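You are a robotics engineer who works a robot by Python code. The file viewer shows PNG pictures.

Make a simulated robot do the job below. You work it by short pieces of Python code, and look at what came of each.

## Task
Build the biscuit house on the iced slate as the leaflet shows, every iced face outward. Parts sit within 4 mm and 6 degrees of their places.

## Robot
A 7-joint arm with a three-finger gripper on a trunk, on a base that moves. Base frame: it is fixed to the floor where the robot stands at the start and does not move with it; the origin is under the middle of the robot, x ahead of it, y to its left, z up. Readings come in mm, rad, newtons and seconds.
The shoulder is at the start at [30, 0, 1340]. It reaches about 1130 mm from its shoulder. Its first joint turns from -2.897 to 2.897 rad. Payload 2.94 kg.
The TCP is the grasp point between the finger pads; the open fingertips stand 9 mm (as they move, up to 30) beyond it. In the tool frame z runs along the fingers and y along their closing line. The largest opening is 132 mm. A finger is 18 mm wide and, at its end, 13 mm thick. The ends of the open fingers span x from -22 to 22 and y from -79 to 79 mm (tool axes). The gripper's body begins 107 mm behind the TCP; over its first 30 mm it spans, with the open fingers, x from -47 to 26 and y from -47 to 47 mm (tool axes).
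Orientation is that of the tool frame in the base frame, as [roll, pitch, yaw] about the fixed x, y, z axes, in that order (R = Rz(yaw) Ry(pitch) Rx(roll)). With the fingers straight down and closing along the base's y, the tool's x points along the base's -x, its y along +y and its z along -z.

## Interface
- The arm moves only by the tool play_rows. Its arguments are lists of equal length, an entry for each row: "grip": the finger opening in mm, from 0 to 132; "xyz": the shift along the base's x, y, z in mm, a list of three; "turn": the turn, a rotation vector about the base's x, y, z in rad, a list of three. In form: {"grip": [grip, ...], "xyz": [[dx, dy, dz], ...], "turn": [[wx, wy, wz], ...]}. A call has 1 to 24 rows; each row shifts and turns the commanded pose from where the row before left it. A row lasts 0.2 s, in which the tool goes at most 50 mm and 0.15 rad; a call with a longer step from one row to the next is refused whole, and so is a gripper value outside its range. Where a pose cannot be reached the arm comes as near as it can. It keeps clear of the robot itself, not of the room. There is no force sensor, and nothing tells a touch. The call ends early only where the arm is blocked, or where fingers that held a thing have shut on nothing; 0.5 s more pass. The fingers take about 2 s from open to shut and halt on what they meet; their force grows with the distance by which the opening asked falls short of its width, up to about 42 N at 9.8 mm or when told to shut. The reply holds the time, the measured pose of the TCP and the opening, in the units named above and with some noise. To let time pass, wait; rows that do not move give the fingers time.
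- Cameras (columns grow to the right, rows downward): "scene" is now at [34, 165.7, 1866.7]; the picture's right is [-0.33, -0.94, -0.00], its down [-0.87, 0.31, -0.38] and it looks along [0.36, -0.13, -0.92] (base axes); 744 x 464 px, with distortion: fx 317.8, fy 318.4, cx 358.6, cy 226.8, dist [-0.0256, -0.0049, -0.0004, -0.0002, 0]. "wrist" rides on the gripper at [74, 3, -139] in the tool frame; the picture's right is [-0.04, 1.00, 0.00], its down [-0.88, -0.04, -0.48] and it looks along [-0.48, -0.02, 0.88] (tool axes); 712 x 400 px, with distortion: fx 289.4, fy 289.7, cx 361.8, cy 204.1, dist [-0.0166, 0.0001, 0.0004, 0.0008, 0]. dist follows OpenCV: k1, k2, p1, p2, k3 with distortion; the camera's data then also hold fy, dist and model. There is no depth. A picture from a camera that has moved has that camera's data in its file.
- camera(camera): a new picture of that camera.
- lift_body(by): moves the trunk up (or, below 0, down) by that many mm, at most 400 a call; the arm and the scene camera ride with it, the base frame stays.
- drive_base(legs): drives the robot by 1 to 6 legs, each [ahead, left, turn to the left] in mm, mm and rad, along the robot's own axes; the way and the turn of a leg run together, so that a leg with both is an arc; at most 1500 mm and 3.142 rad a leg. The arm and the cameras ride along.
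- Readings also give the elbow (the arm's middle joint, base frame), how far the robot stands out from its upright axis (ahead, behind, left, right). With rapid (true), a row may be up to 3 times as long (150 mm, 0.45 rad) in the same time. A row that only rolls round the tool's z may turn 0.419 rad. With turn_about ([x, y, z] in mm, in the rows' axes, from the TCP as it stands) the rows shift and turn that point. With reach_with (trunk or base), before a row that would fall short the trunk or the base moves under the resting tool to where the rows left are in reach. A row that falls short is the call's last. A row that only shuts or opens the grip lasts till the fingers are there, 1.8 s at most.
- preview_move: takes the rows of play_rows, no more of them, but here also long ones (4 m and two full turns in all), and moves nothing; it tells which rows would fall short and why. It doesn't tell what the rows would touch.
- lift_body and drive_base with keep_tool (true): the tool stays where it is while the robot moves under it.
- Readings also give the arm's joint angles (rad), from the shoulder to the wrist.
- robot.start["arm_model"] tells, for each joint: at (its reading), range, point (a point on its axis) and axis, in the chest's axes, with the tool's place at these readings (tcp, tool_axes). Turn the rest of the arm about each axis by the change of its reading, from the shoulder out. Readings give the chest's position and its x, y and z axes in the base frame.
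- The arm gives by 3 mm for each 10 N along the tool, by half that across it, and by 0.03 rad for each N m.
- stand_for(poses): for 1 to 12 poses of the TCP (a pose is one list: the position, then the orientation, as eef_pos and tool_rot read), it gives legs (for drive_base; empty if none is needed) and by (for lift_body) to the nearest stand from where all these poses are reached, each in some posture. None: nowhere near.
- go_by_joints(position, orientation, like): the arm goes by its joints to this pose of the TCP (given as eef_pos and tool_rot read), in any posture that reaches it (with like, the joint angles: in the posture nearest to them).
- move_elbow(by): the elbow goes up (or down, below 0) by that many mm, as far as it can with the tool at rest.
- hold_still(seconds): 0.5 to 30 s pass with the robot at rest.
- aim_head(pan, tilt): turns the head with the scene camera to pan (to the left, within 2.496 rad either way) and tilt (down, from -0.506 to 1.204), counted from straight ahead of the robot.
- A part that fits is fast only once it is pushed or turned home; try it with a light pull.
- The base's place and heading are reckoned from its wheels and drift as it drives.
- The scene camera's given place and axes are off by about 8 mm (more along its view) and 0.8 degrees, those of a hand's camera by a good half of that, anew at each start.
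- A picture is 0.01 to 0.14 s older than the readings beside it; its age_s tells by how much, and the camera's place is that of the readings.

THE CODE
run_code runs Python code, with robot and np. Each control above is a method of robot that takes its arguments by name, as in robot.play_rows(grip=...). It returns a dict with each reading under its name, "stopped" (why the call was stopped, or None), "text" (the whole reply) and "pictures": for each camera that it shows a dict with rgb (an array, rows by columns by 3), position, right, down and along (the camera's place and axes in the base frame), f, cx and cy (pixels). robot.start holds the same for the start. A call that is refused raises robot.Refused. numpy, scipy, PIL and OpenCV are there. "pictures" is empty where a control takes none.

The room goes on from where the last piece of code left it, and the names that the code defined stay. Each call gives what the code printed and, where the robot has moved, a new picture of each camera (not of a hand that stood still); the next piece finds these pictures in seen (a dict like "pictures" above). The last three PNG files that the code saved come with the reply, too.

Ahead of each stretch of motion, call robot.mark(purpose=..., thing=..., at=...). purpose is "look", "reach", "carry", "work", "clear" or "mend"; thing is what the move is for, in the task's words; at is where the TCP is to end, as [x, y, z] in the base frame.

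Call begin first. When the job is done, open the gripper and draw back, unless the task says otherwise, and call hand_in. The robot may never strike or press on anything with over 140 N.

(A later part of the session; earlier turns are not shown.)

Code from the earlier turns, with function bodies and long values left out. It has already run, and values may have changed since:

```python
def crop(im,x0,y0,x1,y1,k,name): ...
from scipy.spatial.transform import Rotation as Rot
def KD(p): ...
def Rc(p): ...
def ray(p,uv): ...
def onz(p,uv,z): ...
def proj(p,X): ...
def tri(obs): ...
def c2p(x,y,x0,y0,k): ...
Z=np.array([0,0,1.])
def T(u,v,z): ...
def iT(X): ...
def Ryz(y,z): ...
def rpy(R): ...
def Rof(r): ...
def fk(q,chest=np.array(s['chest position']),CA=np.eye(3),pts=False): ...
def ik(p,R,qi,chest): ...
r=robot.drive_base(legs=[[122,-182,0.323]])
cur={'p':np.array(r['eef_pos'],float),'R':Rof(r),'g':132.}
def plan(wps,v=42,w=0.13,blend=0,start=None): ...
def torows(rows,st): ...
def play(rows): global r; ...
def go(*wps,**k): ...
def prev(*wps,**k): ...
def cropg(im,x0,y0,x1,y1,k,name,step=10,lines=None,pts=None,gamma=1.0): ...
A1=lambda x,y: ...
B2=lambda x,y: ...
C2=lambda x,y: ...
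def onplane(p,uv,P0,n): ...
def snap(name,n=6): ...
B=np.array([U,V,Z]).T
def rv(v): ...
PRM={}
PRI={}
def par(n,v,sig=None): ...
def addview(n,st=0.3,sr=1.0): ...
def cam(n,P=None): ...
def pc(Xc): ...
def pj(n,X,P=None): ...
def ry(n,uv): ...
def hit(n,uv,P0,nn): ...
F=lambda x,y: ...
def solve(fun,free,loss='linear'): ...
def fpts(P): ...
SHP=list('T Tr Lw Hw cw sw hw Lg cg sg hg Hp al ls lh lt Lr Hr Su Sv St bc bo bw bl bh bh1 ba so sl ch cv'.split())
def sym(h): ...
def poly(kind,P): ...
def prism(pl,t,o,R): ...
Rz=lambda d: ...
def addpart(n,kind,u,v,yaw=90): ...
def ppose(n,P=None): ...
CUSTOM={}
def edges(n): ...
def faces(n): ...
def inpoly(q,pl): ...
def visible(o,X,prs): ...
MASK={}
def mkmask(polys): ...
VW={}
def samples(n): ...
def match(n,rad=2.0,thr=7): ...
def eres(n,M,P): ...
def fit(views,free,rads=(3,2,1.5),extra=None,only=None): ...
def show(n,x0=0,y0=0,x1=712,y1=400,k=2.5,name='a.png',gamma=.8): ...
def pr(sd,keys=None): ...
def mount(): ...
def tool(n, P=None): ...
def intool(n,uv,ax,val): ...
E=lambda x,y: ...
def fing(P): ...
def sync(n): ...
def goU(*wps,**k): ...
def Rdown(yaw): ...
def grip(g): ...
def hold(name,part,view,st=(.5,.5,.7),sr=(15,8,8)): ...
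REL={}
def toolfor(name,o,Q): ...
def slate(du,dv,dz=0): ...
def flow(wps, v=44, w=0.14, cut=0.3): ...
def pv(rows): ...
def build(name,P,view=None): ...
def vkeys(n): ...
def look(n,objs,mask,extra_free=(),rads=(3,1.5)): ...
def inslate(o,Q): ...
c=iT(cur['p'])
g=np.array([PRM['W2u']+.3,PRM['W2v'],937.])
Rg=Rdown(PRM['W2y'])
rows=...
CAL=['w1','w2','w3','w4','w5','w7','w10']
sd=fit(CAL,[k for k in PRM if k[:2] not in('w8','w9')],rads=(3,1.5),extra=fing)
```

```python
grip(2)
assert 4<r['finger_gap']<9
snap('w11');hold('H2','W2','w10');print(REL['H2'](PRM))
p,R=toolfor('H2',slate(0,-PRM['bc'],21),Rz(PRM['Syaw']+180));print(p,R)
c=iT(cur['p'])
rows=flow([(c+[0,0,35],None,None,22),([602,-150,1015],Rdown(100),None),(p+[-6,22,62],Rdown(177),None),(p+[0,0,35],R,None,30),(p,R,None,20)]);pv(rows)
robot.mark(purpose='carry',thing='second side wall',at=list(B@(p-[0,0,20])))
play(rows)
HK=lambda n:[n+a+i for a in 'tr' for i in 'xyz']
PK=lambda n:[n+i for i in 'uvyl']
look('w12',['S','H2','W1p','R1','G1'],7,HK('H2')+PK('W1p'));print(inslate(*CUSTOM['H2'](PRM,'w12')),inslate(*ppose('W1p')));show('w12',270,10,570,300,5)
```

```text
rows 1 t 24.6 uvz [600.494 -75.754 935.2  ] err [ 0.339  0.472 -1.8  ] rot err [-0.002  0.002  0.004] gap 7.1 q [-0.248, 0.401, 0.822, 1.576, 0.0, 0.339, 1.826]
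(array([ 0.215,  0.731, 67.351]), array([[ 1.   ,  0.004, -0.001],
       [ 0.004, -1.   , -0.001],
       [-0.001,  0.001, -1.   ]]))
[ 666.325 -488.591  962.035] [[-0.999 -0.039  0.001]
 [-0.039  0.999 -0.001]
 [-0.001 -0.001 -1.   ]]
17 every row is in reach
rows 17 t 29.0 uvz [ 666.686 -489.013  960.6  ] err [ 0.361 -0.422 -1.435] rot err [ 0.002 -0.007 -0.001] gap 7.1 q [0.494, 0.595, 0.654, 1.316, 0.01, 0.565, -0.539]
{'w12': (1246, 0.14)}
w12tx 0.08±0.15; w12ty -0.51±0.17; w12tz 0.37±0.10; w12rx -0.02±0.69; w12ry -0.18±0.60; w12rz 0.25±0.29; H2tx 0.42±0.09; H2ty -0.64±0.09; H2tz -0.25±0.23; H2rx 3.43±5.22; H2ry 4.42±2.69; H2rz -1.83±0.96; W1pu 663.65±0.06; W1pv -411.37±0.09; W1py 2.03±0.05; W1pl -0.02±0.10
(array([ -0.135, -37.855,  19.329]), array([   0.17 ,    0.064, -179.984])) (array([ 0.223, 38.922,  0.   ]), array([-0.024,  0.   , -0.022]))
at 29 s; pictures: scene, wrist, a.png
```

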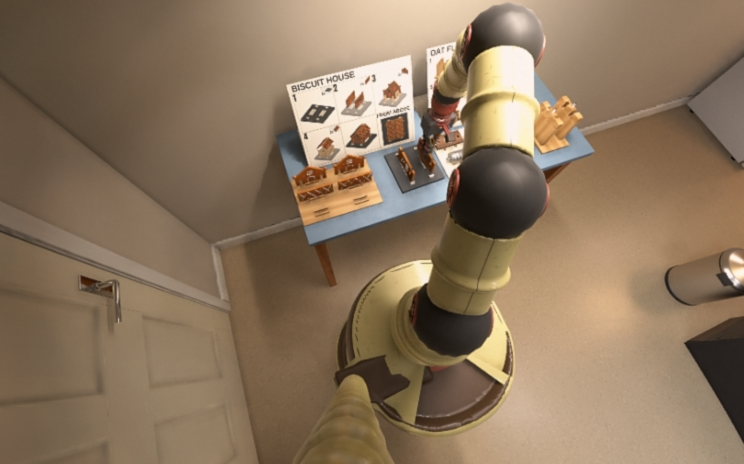

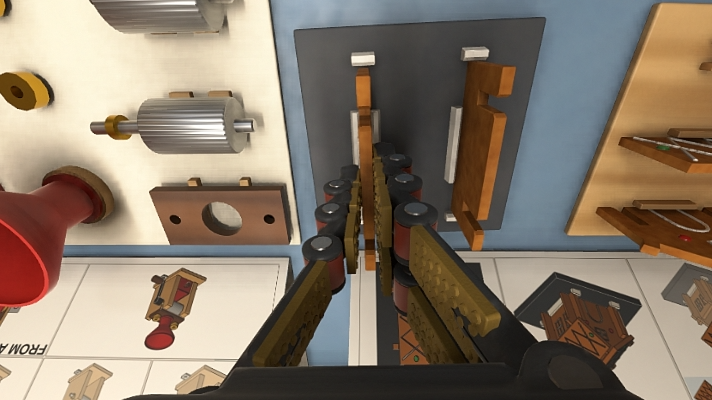

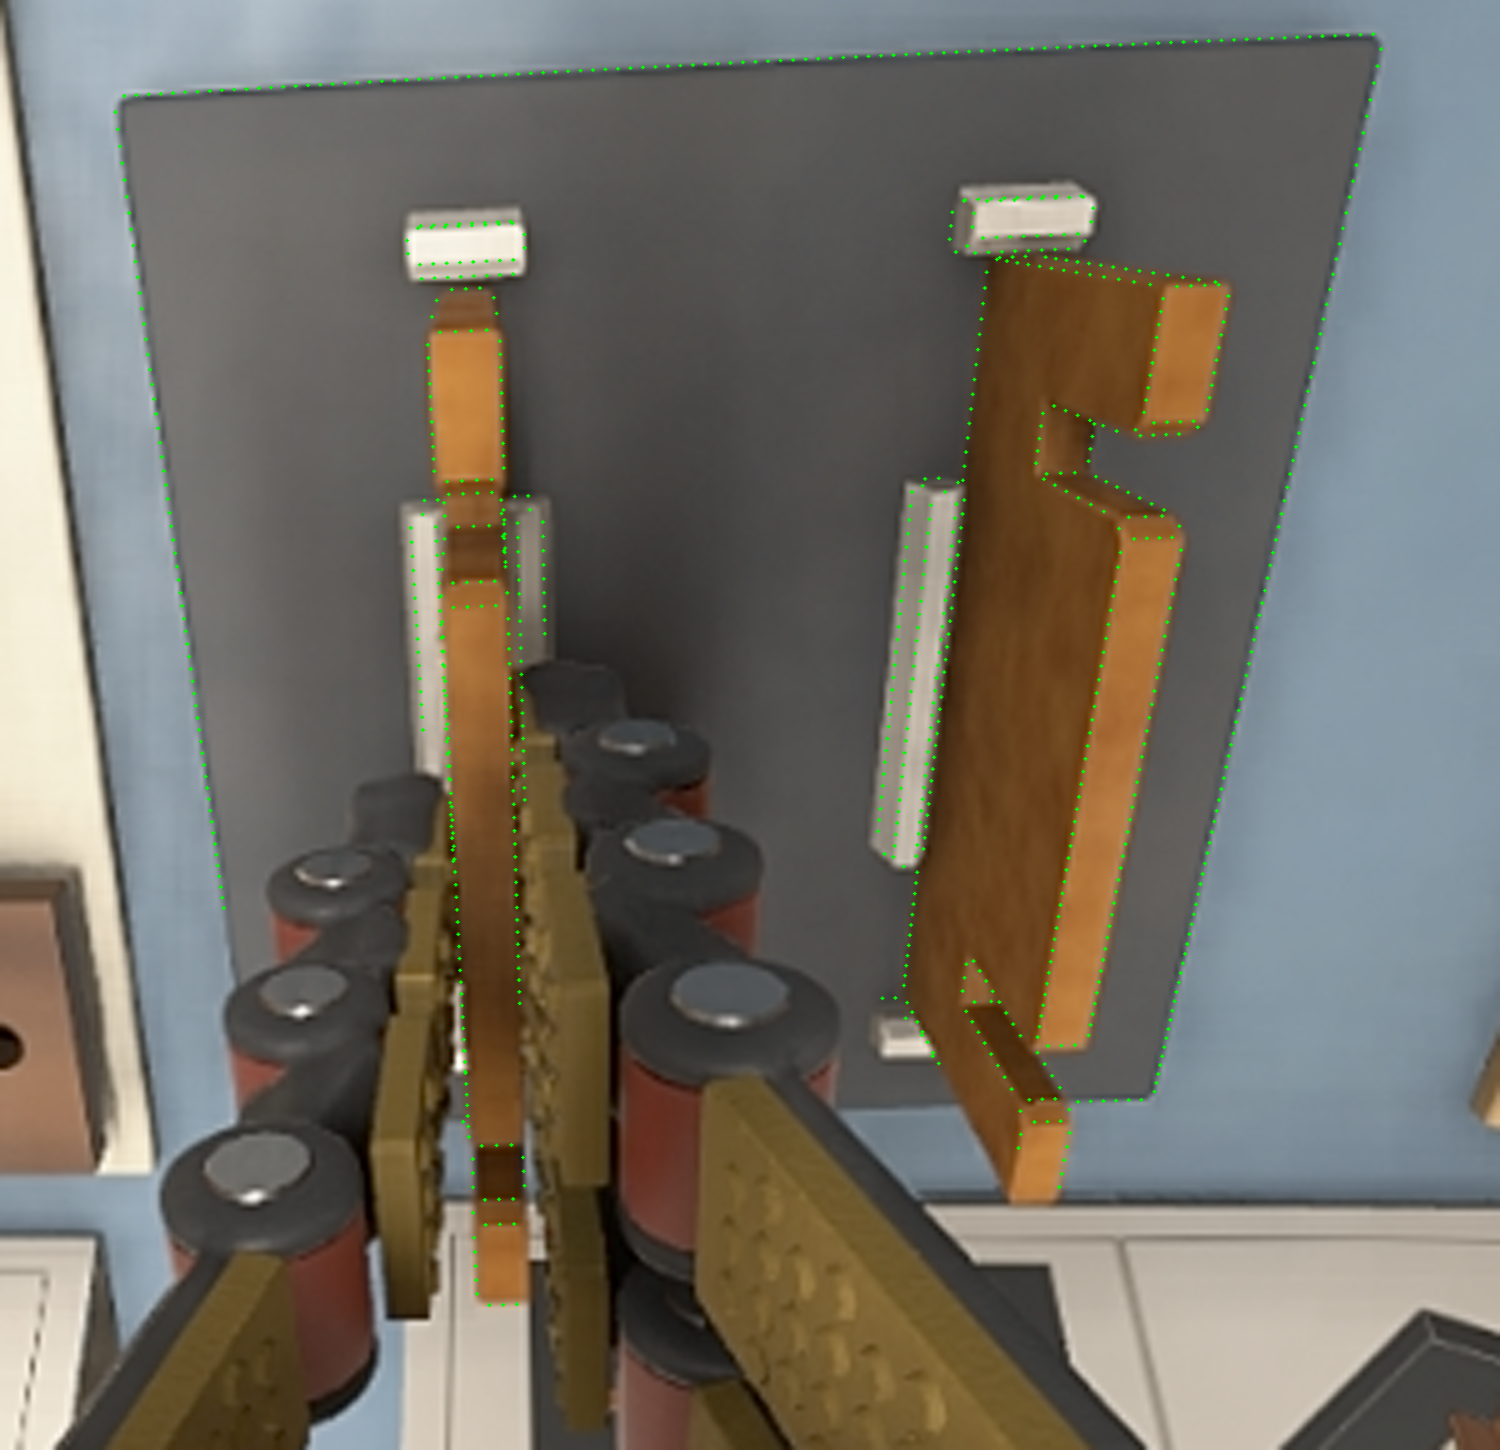

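```python
c=iT(cur['p'])+[0.2,.3,0]
goU((c+[0,0,-6],None,None,6),(c+[0,0,-20],None,None,4))
look('w13',['S','H2','W1p','R1','G1'],7);print(inslate(*CUSTOM['H2'](PRM,'w13')),tool('w13')[0]);show('w13',270,10,590,310,4)
```

```text
rows 6 t 30.5 uvz [ 667.256 -488.571  941.6  ] err [ 0.731 -0.279 -0.435] rot err [ 0.001 -0.005 -0.004] gap 7.1 q [0.492, 0.627, 0.661, 1.3, 0.007, 0.545, -0.532]
{'w13': (1216, 0.14)}
w13tx 0.36±0.08; w13ty 0.24±0.13; w13tz -0.75±0.06; w13rx -0.21±0.59; w13ry -1.55±0.36; w13rz -1.28±0.22
(array([ -0.161, -37.379,   1.786]), array([  0.285,   0.069, 179.95 ])) [ 666.357 -487.36   942.578]
at 30 s; pictures: scene, wrist, a.png
```

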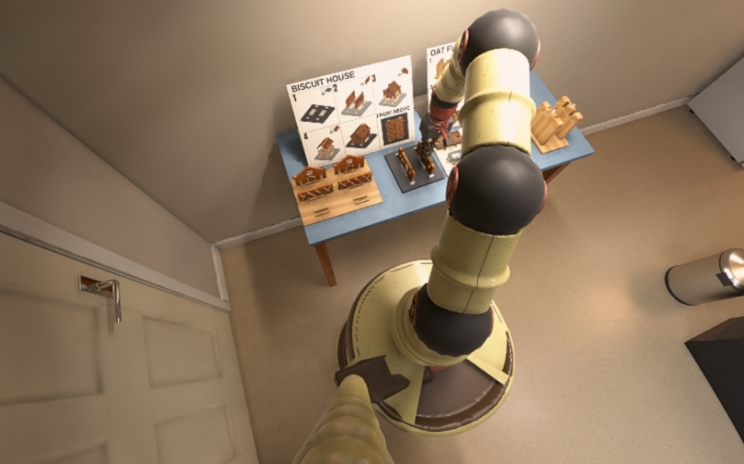

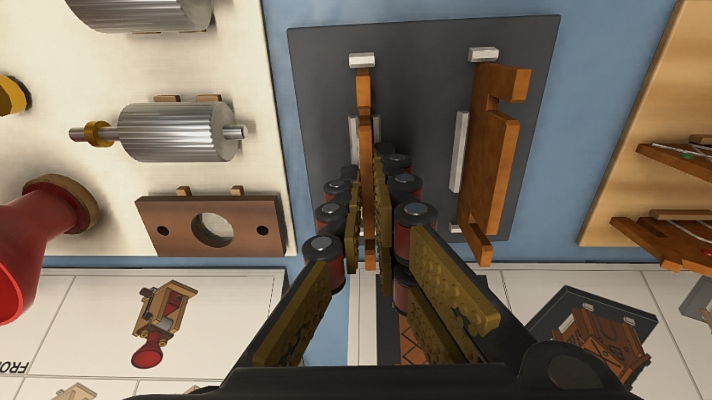

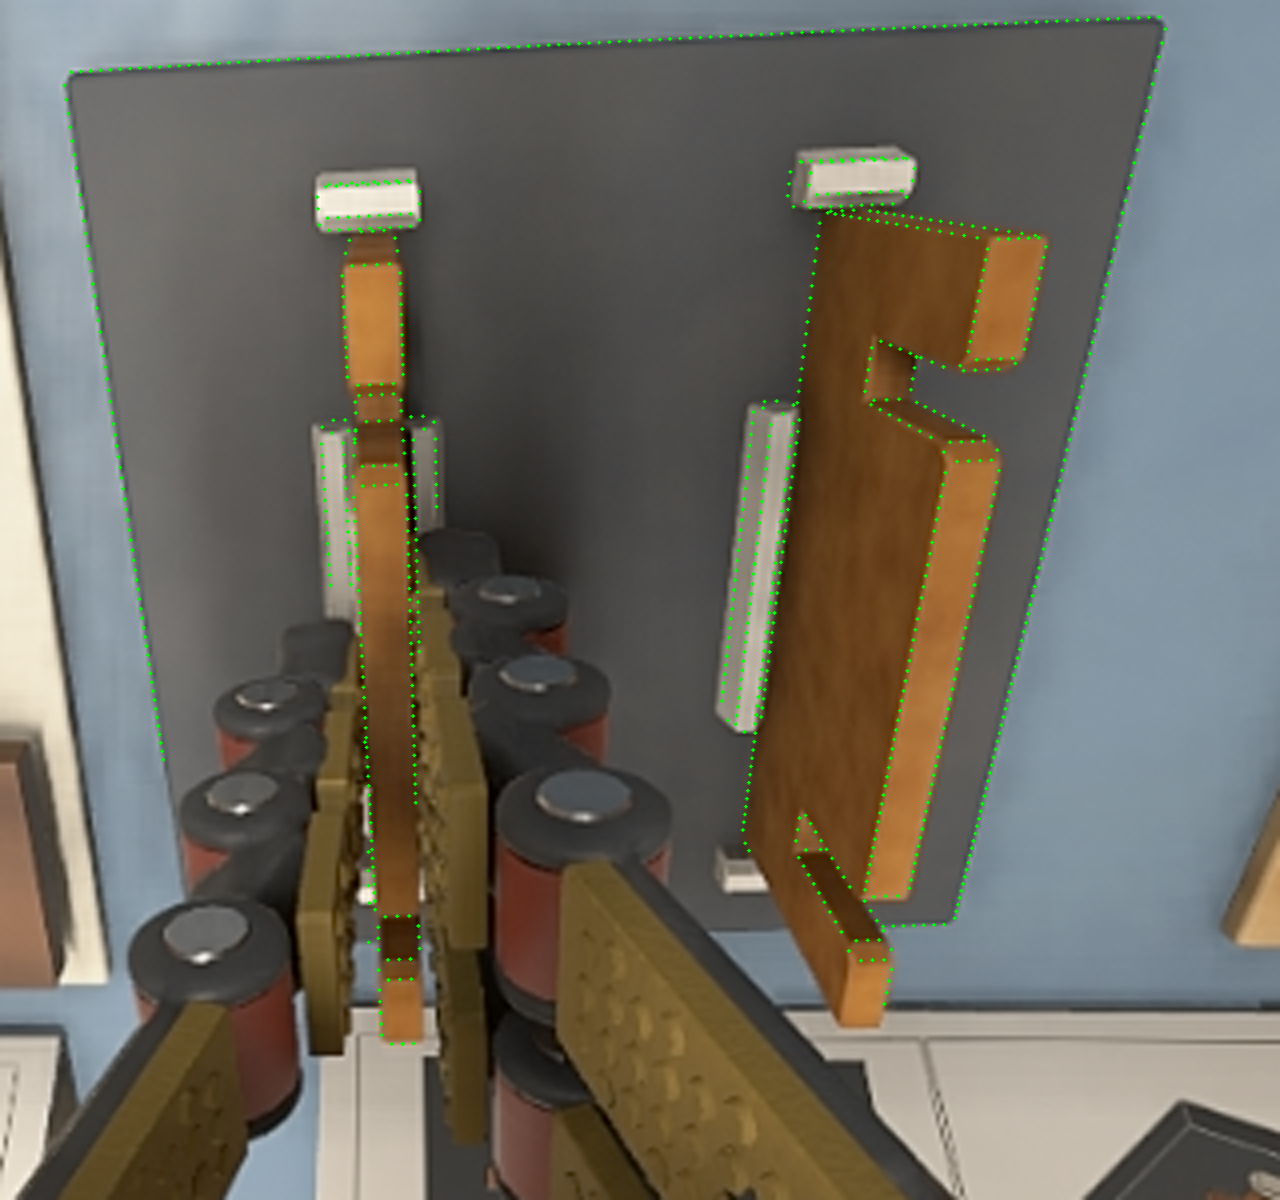

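```python
def tri2(ob):
    A=np.zeros((3,3));b=np.zeros(3)
    for n,uv in ob.items():
        o,d=ry(n,uv);M=np.eye(3)-np.outer(d,d);A+=M;b+=M@o
    return np.linalg.solve(A,b)
print('leaflet base corner',tri2({'w2':(288,196),'w3':F(356,319)}),'pic top R',tri2({'w2':(304.5,286.5),'w3':F(229,592)}),'pic top L',tri2({'w2':(388,284.5),'w3':F(503,700)}),'base left',hit('w4',F(527,636),[0,0,863],Z))
def roofpose(side,lift=0,up=0,du=0):
    # side +1: left slope. Part axes: s, t (iced normal), h (eave -> ridge); origin at eave edge, mid thickness
    a=np.radians(40);Rs=Rz(PRM['Syaw'])
    t=np.array([0,side*np.sin(a),np.cos(a)]);h=np.array([0,-side*np.cos(a),np.sin(a)])
    o=np.array([du,side*PRM['ls'],PRM['Hp']-PRM['ls']*np.tan(a)])+t*(PRM['Tr']/2+lift)+h*up
    return slate(*o),Rs@np.array([np.cross(t,h),t,h]).T
def endgrasp(beta,a0,b0):  # tool pose in part frame, at +s end
    b=np.radians(beta);z=np.array([-np.sin(b),0,-np.cos(b)]);R=Ryz([0,1,0],z)
    return np.array([PRM['Lr']-a0,0,PRM['Hr']-b0])-28*z,R
def comp(A,Bq): return A[0]+A[1]@Bq[0],A[1]@Bq[1]
top=(np.array([0,0,PRM['Hr']-20+28]),Ryz([0,1,0],[0,0,-1]))
for beta in (50,60,70):
    eg=endgrasp(beta,12,29)
    seq=[(np.array([660,-300,1000.]),Rdown(230)),comp(ppose('R2'),top),comp(roofpose(1,60),top),comp(roofpose(1),top),(np.array([660,-350,1050.]),Rdown(230)),comp(ppose('R1'),eg),(comp(ppose('R1'),eg)[0]+[0,0,120],comp(ppose('R1'),eg)[1]),comp(roofpose(-1,50),eg),comp(roofpose(-1),eg)]
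    seq.append((seq[-1][0]-seq[-1][1][:,2]*60,seq[-1][1]))
    print(beta);pv([(B@p,B@R,2) for p,R in seq])
    q=np.array(r['joint angles']);ch=np.array(r['chest position']);Rb=Rz(np.degrees(r['robot x, y, heading'][2]))
    st=dict(cur)
    for p,R in seq:
        for a,Q,_ in plan([(B@p,B@R,2)],v=80,w=.3,start=st): q,e=ik(Rb.T@(a-ch),Rb.T@Q,q,np.zeros(3))
        st=dict(p=B@p,R=B@R,g=2);print('  ',p,q,round(e,1))
```

```text
leaflet base corner [ 773.543 -501.937  868.086] pic top R [ 839.903 -481.814  962.451] pic top L [ 840.394 -377.023  962.351] base left [785.443 -81.403 863.   ]
50
10 would fall short: row 8, 9, 10 (row 8: joint 5 at its end (1 is at the shoulder); short by 39.0 mm and 0.209 rad; another posture of the arm reaches the last pose; with reach_with the robot looks for a place from which the rows are in reach)
   [ 660. -300. 1000.] [ 0.19   0.407  0.71   1.513  0.003  0.515 -1.063] 0.0
   [664.582 -75.745 936.344] [-0.22   0.537  0.734  1.429  0.006  0.445 -1.345] 0.0
   [ 663.465 -412.505 1022.153] [ 0.657  0.879  0.48   1.11   0.646  1.374 -1.056] 0.0
   [ 664.845 -451.047  976.19 ] [ 0.698  1.031  0.435  0.982  0.616  1.406 -1.065] 0.0
   [ 660. -350. 1050.] [ 0.279  0.351  0.666  1.52   0.002  0.608 -1.151] 0.0
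   [ 664.027 -148.009  917.342] [-0.439  0.833  0.749  1.129 -0.876  1.109 -0.438] 0.0
   [ 664.027 -148.009 1037.342] [-0.438  0.591  0.726  1.286 -0.84   1.179 -0.527] 0.0
   [ 594.906 -498.732 1002.278] [ 0.427 -0.062  1.658  1.375 -2.862  0.968 -1.111] 43.4
   [ 593.756 -466.614  963.976] [ 0.374  0.081  1.658  1.333 -2.862  1.073 -1.065] 32.4
   [ 546.766 -438.733  988.767] [ 0.35  -0.048  1.658  1.548 -2.862  1.157 -1.033] 29.3
60
10 would fall short: row 8, 9, 10 (row 8: joint 5 at its end (1 is at the shoulder); short by 67.0 mm and 0.332 rad; another posture of the arm reaches the last pose; with reach_with the robot looks for a place from which the rows are in reach)
   [ 660. -300. 1000.] [ 0.19   0.407  0.71   1.513  0.003  0.515 -1.063] 0.0
   [664.582 -75.745 936.344] [-0.22   0.537  0.734  1.429  0.006  0.445 -1.345] 0.0
   [ 663.465 -412.505 1022.153] [ 0.657  0.879  0.48   1.11   0.646  1.374 -1.056] 0.0
   [ 664.845 -451.047  976.19 ] [ 0.698  1.031  0.435  0.982  0.616  1.406 -1.065] 0.0
   [ 660. -350. 1050.] [ 0.279  0.351  0.666  1.52   0.002  0.608 -1.151] 0.0
   [ 664.052 -145.21   913.344] [-0.482  0.965  0.703  1.044 -0.917  1.282 -0.397] 0.0
   [ 664.052 -145.21  1033.344] [-0.482  0.707  0.702  1.216 -0.9    1.335 -0.467] 0.0
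   [ 592.218 -501.893  999.708] [ 0.387  0.024  1.658  1.354 -2.862  1.124 -1.063] 86.4
   [ 591.068 -469.775  961.406] [ 0.335  0.177  1.658  1.3   -2.862  1.23  -1.019] 74.0
   [ 538.317 -448.667  980.69 ] [ 0.317  0.095  1.658  1.5   -2.862  1.349 -0.982] 73.5
70
10 would fall short: row 8, 9, 10 (row 8: joint 5 at its end (1 is at the shoulder); short by 89.0 mm and 0.436 rad; another posture of the arm reaches the last pose; with reach_with the robot looks for a place from which the rows are in reach)
   [ 660. -300. 1000.] [ 0.19   0.407  0.71   1.513  0.003  0.515 -1.063] 0.0
   [664.582 -75.745 936.344] [-0.22   0.537  0.734  1.429  0.006  0.445 -1.345] 0.0
   [ 663.465 -412.505 1022.153] [ 0.657  0.879  0.48   1.11   0.646  1.374 -1.056] 0.0
   [ 664.845 -451.047  976.19 ] [ 0.698  1.031  0.435  0.982  0.616  1.406 -1.065] 0.0
   [ 660. -350. 1050.] [ 0.279  0.351  0.666  1.52   0.002  0.608 -1.151] 0.0
   [ 664.07  -143.147  908.92 ] [-0.513  1.108  0.651  0.95  -0.957  1.456 -0.377] 0.0
   [ 664.07  -143.147 1028.92 ] [-0.513  0.831  0.675  1.142 -0.953  1.491 -0.427] 0.0
   [ 590.278 -505.354  996.865] [ 0.345  1.367 -0.184  2.446 -2.862  1.841 -0.851] 127.8
   [ 589.128 -473.235  958.563] [ 0.302  1.476 -0.184  2.402 -2.862  1.904 -0.825] 112.6
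   [ 532.22  -459.542  971.754] [ 0.306  1.286  0.219  2.314 -2.862  2.007 -0.797] 113.0
at 30 s; pictures: scene, wrist
```

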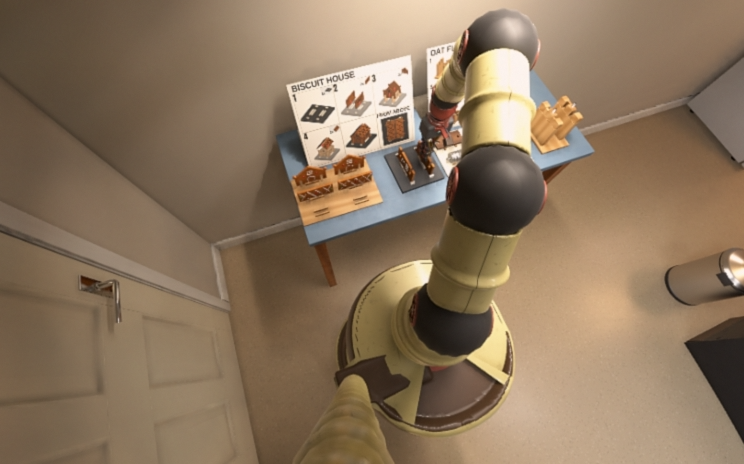

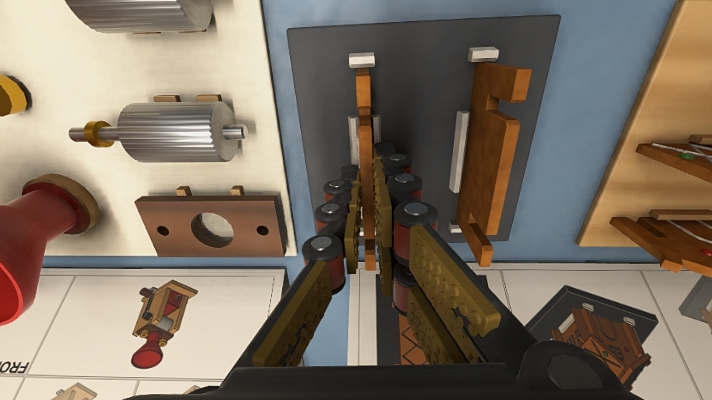

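```python
c=iT(cur['p'])
robot.mark(purpose='clear',thing='second side wall',at=list(B@(c+[0,0,45])))
grip(22)
g=np.array([PRM['G1u']+.3,PRM['G1v']-.3,964.]);Rg=Rdown(PRM['G1y'])
rows=flow([(c+[0,0,45],None,None,22),(c+[5,45,70],Rdown(170),None),(g+[-4,-14,62],Rdown(93),None),(g+[0,0,40],Rg,None,25),(g,Rg,None,17)]);pv(rows)
robot.mark(purpose='reach',thing='first gable',at=list(B@g))
play(rows)
addpart('W2p','wall',*slate(0,-PRM['bc'])[:2],PRM['Syaw']+180);PRI['W2pl']=(0,2)
look('w14',['S','W1p','W2p','R1','R2','G1','G2'],22);show('w14');print(tool('w14'),ppose('G1')[0])
```

```text
rows 1 t 31.2 uvz [ 666.182 -487.052  942.4  ] err [-0.343  1.24   0.365] rot err [ 0.001 -0.003 -0.004] gap 21.9 q [0.492, 0.627, 0.661, 1.3, 0.007, 0.545, -0.532]
17 every row is in reach
rows 17 t 35.8 uvz [ 727.707 -219.972  964.2  ] err [-0.861  0.488  0.2  ] rot err [-0.001  0.004  0.003] gap 21.9 q [0.037, 0.571, 0.663, 1.344, -0.003, 0.559, 1.545]
{'w14': (715, 0.18)}
w14tx -0.96±0.11; w14ty -0.62±0.15; w14tz -0.00±0.09; w14rx 1.58±0.54; w14ry -0.20±0.53; w14rz 0.51±0.43
(array([ 727.093, -219.734,  963.138]), array([[ 0.008,  1.   , -0.003],
       [ 1.   , -0.008, -0.   ],
       [-0.   , -0.003, -1.   ]])) [ 728.268 -220.16   869.084]
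at 36 s; pictures: scene, wrist, a.png
```

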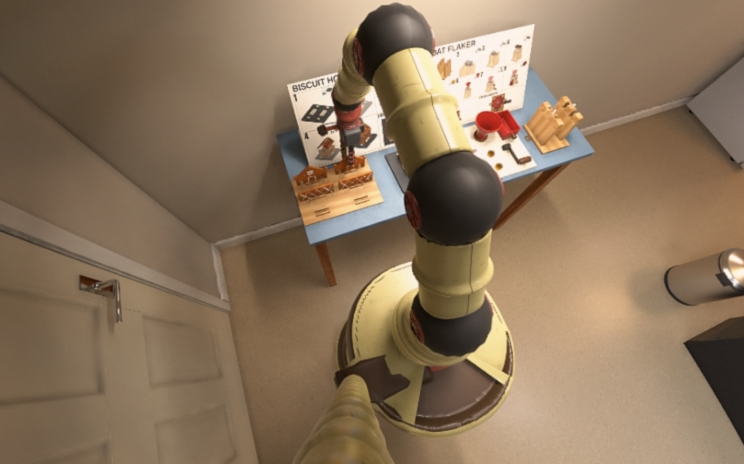

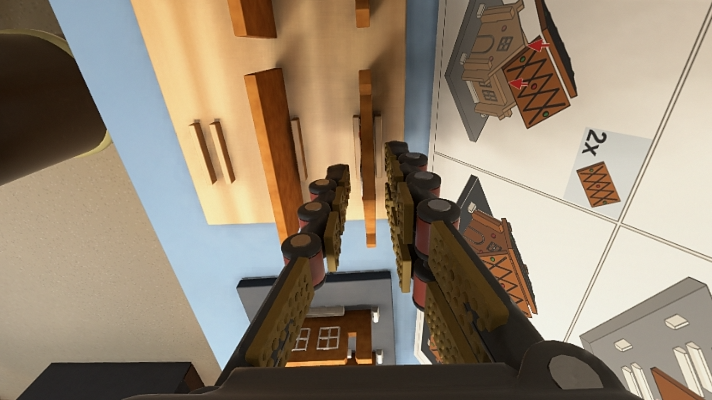

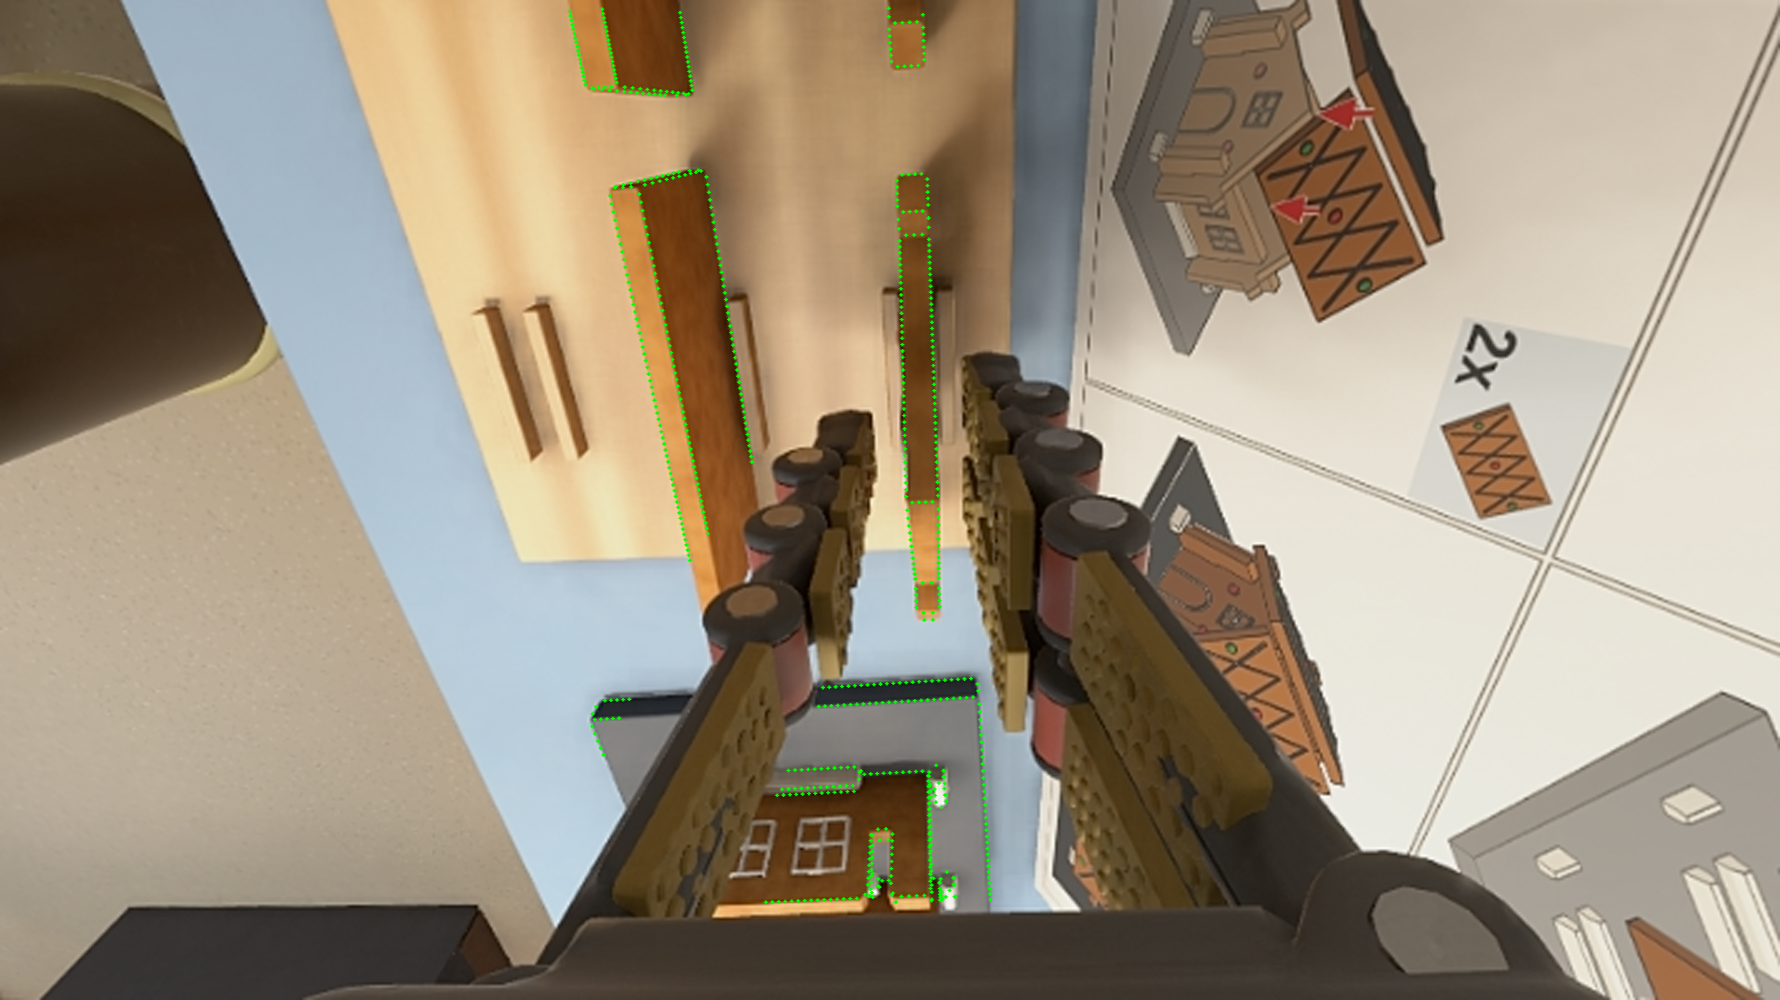

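```python
grip(2)
assert 4<r['finger_gap']<9
snap('w15');hold('H3','G1','w14',st=(.5,1,.5));print(REL['H3'](PRM));PRM['H3ty']=-.8
p,R=toolfor('H3',slate(PRM['cw'],.5,73),Rz(PRM['Syaw']-90));print(p,R)
c=iT(cur['p'])
rows=flow([(c+[0,0,30],None,None,20),([715,-255,1046],Rdown(118),None),([692,-385,1052],Rdown(210),None),(p+[-1,4,5],Rdown(266),None),(p,R,None,20)],w=.147);pv(rows)
robot.mark(purpose='carry',thing='first gable',at=list(B@(p-[0,0,72])))
play(rows[:20])
look('w16',['S','H3','W1p','W2p','R1'],7,HK('H3')+PK('W1p')+PK('W2p'));print(inslate(*ppose('W1p')),inslate(*ppose('W2p')));show('w16',name='b.png')
assert r['finger_gap']>4
play(rows[20:])
look('w17',['S','H3','W1p','W2p','R1'],7,HK('H3'))
sd=fit(['w16','w17'],vkeys('w16')+vkeys('w17')+HK('H3')+PK('W1p')+PK('W2p'),rads=(2,1.5));pr(sd)
print(inslate(*CUSTOM['H3'](PRM,'w17')),inslate(*ppose('W1p')),inslate(*ppose('W2p')));show('w17',190,10,470,290,5)
```

```text
rows 1 t 37.0 uvz [ 728.625 -218.803  964.   ] err [0.058 1.657 0.   ] rot err [-0.003  0.004  0.003] gap 6.9 q [0.037, 0.571, 0.663, 1.344, -0.003, 0.559, 1.546]
(array([-0.372,  1.425, 94.05 ]), array([[ 1.   ,  0.001, -0.   ],
       [ 0.001, -1.   , -0.006],
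       [-0.   ,  0.006, -1.   ]]))
[ 704.703 -448.764 1040.735] [[ 0.037 -0.999  0.006]
 [-0.999 -0.037  0.001]
 [-0.    -0.006 -1.   ]]
24 every row is in reach
rows 20 t 42.2 uvz [ 697.442 -416.948 1048.2  ] err [-0.741 -0.377 -0.491] rot err [ 0.001 -0.002 -0.001] gap 6.9 q [0.367, 0.461, 0.606, 1.386, 0.005, 0.684, -1.407]
{'w16': (929, 0.08)}
w16tx 0.07±0.31; w16ty -0.67±0.30; w16tz 0.98±0.16; w16rx 1.29±1.00; w16ry -0.12±0.90; w16rz 1.00±0.59; H3tx 0.19±0.11; H3ty -0.86±0.05; H3tz -0.02±0.29; H3rx -2.83±3.30; H3ry 1.39±3.59; H3rz 0.00±1.40; W1pu 663.33±0.12; W1pv -411.76±0.14; W1py 1.98±0.09; W1pl -0.08±0.15; W2pu 666.01±0.15; W2pv -489.10±0.19; W2py 181.93±0.13; W2pl 1.45±0.20
(array([-0.112, 38.546,  0.   ]), array([-0.08 ,  0.   , -0.072])) (array([ -0.192, -38.841,   0.   ]), array([  1.453,   0.   , 179.876]))
rows 4 t 43.6 uvz [ 704.964 -448.358 1039.4  ] err [ 0.26   0.407 -1.335] rot err [ 0.005 -0.003 -0.001] gap 6.9 q [0.412, 0.51, 0.592, 1.337, 0.014, 0.691, -2.028]
{'w17': (733, 0.14)}
w17tx -0.10±0.28; w17ty -0.60±0.18; w17tz 1.25±0.14; w17rx -3.03±0.64; w17ry 1.65±0.84; w17rz -0.87±0.47; H3tx 0.17±0.11; H3ty -0.85±0.05; H3tz -0.03±0.30; H3rx 2.33±3.08; H3ry 3.16±3.91; H3rz 1.86±1.27
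{'w16': (925, 0.09), 'w17': (781, 0.12)}
w16tx 0.39±0.28; w16ty -0.61±0.27; w16tz 0.99±0.15; w16rx 1.42±0.90; w16ry -0.87±0.82; w16rz 0.56±0.55; w17tx 0.01±0.30; w17ty -0.30±0.25; w17tz 1.29±0.15; w17rx -2.20±0.82; w17ry 1.37±0.87; w17rz -1.12±0.50; H3tx 0.19±0.08; H3ty -0.86±0.03; H3tz -0.00±0.23; H3rx 0.72±2.32; H3ry 3.08±2.82; H3rz 1.19±0.95; W1pu 663.22±0.10; W1pv -411.64±0.11; W1py 1.99±0.08; W1pl -0.03±0.12; W2pu 665.81±0.10; W2pv -487.55±0.11; W2py 182.00±0.06; W2pl 0.06±0.11
(array([38.985,  1.51 , 70.705]), array([  0.262,   0.099, -90.167])) (array([-0.213, 38.668,  0.   ]), array([-0.03 ,  0.   , -0.058])) (array([ -0.345, -37.284,   0.   ]), array([  0.063,   0.   , 179.945]))
at 44 s; pictures: scene, wrist, b.png, a.png
```

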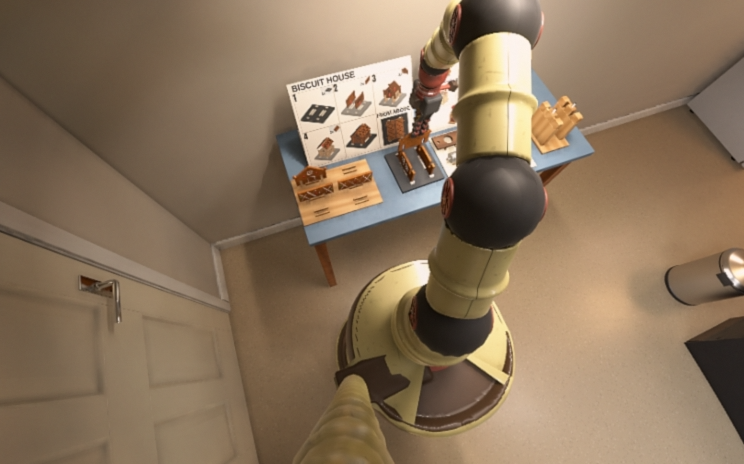

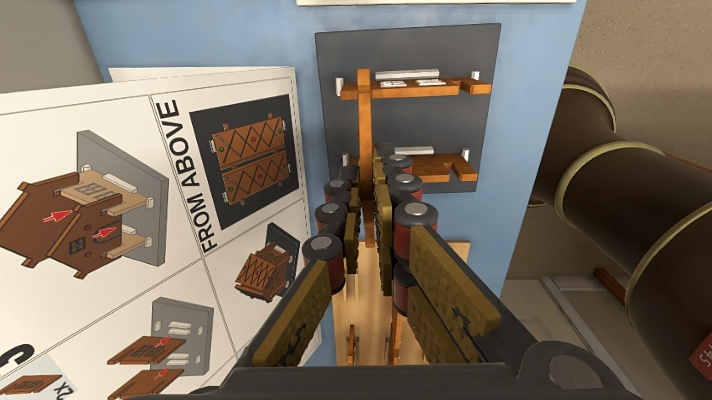

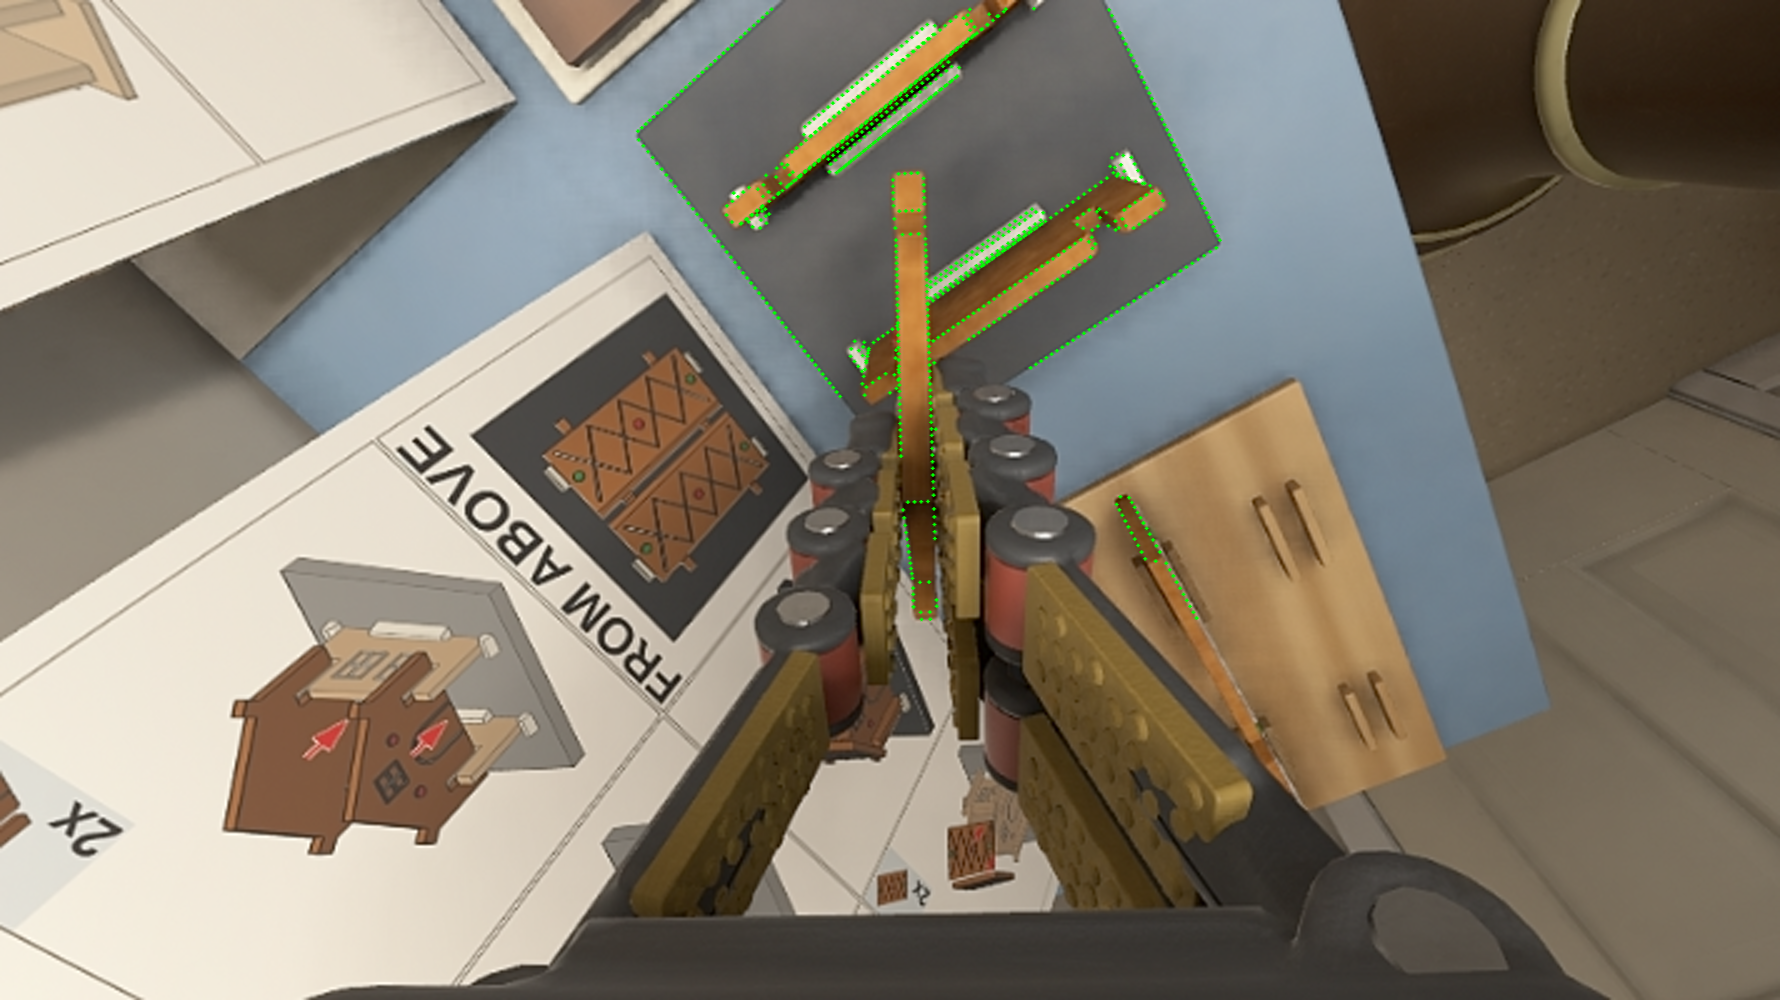

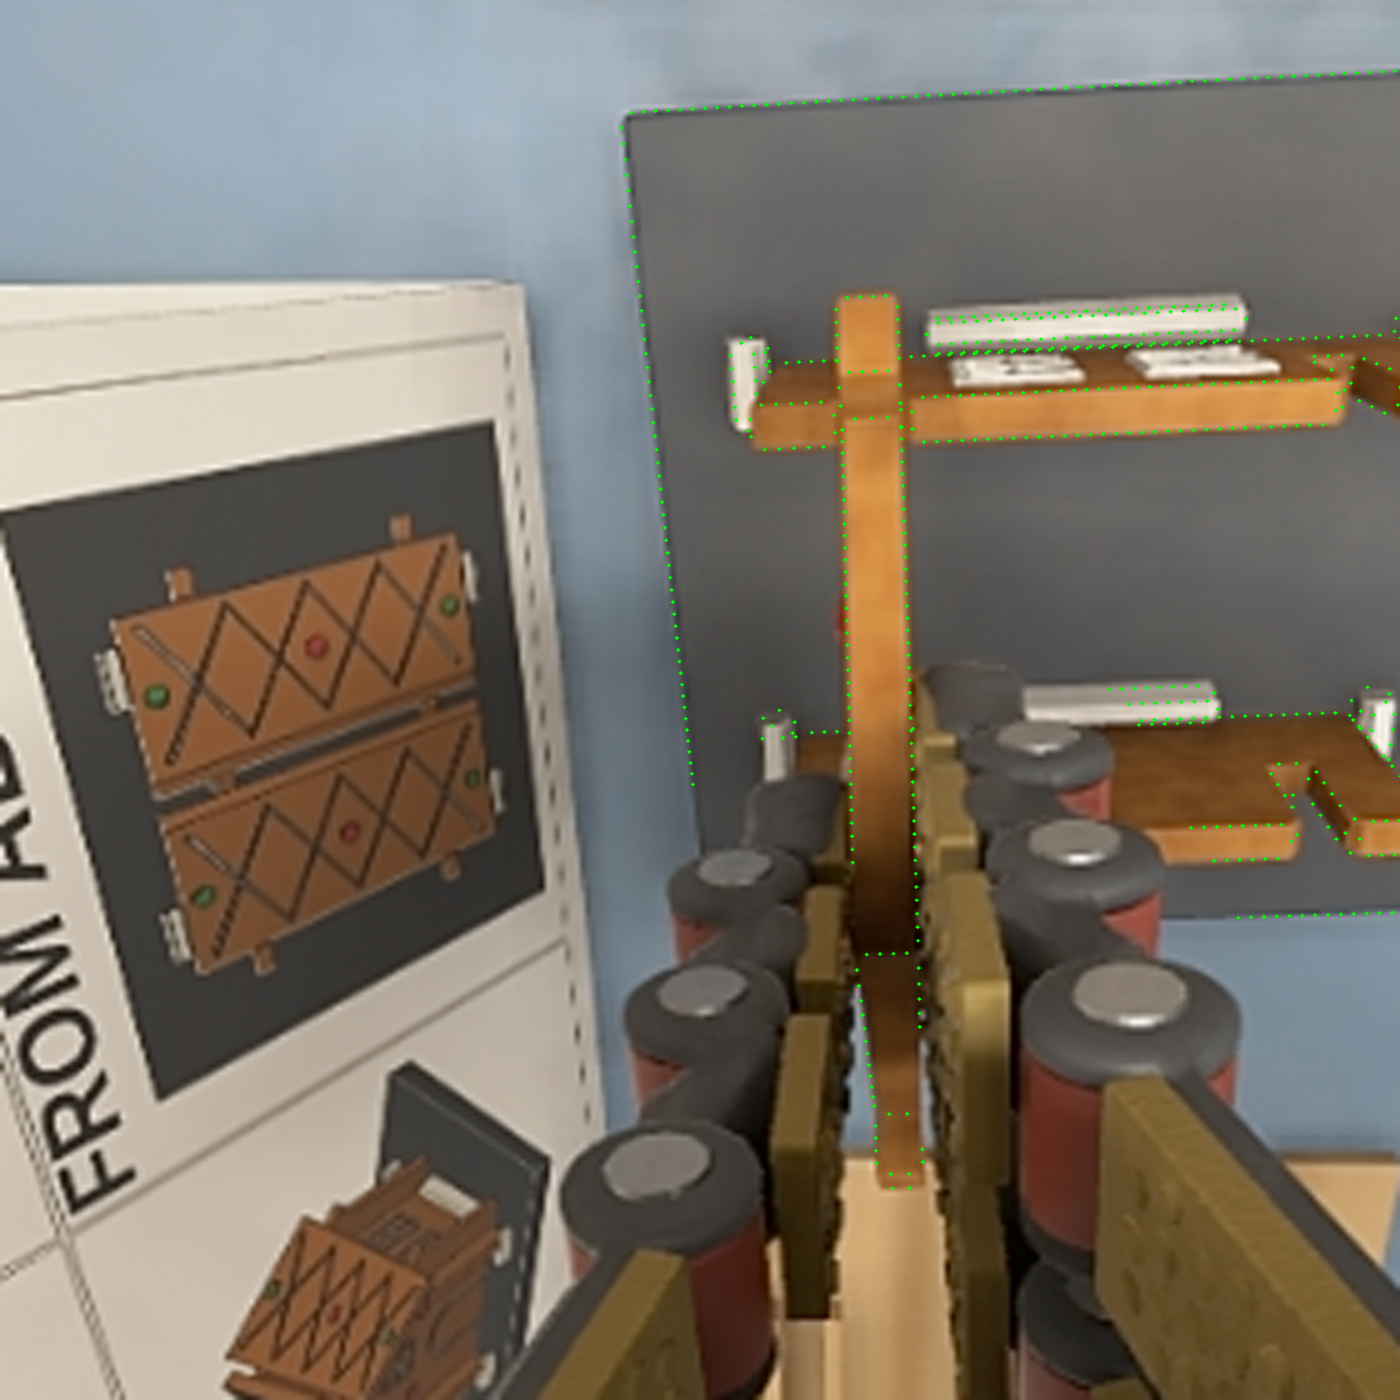

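```python
c=iT(cur['p'])+[0.6,-.7,0]
goU((c+[0,0,-7],None,None,7),(c+[0,0,-20],None,None,4.5))
look('w18',['S','H3','W1p','W2p','R1'],7,HK('H3'));o,e=inslate(*CUSTOM['H3'](PRM,'w18'));print(o,e)
if o[2]<53 and abs(e[1])<1 and abs(PRM['H3tz'])<1:
    goU((c+[39.55-o[0],.69-o[1],0]*np.array(.5)+[0,0,-62],None,None,8),(c+[39.55-o[0],.69-o[1],0]*np.array(.5)+[0,0,-20-o[2]-.5],None,None,4))
    look('w19',['S','H3','W1p','W2p','R1'],7,HK('H3'));print(inslate(*CUSTOM['H3'](PRM,'w19')));show('w19',270,10,590,290,5)
```

```text
rows 5 t 44.9 uvz [ 705.658 -449.75  1019.9  ] err [ 0.355 -0.286 -0.835] rot err [ 0.007 -0.001  0.007] gap 6.9 q [0.414, 0.541, 0.6, 1.321, 0.016, 0.67, -2.039]
{'w18': (853, 0.13)}
w18tx -0.50±0.25; w18ty -0.41±0.16; w18tz 1.49±0.13; w18rx -0.82±0.62; w18ry 0.61±0.79; w18rz 0.09±0.43; H3tx 0.21±0.11; H3ty -0.85±0.05; H3tz -0.22±0.32; H3rx 3.81±3.13; H3ry 0.20±4.24; H3rz 1.26±1.26
[39.371  1.342 51.165] [  0.252   0.322 -89.703]
rows 9 t 47.0 uvz [ 704.015 -448.989  968.   ] err [-1.379  0.801 -1.071] rot err [ 0.007 -0.001  0.007] gap 6.9 q [0.414, 0.621, 0.623, 1.283, 0.017, 0.606, -2.04]
{'w19': (1001, 0.13)}
w19tx 0.74±0.17; w19ty -0.11±0.10; w19tz 0.96±0.09; w19rx 1.39±0.49; w19ry 3.18±0.67; w19rz 0.02±0.37; H3tx 0.19±0.11; H3ty -0.86±0.05; H3tz -0.10±0.28; H3rx 3.93±3.34; H3ry 3.48±3.52; H3rz 0.48±1.42
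(array([39.177,  1.095,  0.483]), array([  0.088,   0.169, -89.654]))
at 47 s; pictures: scene, wrist, a.png
```

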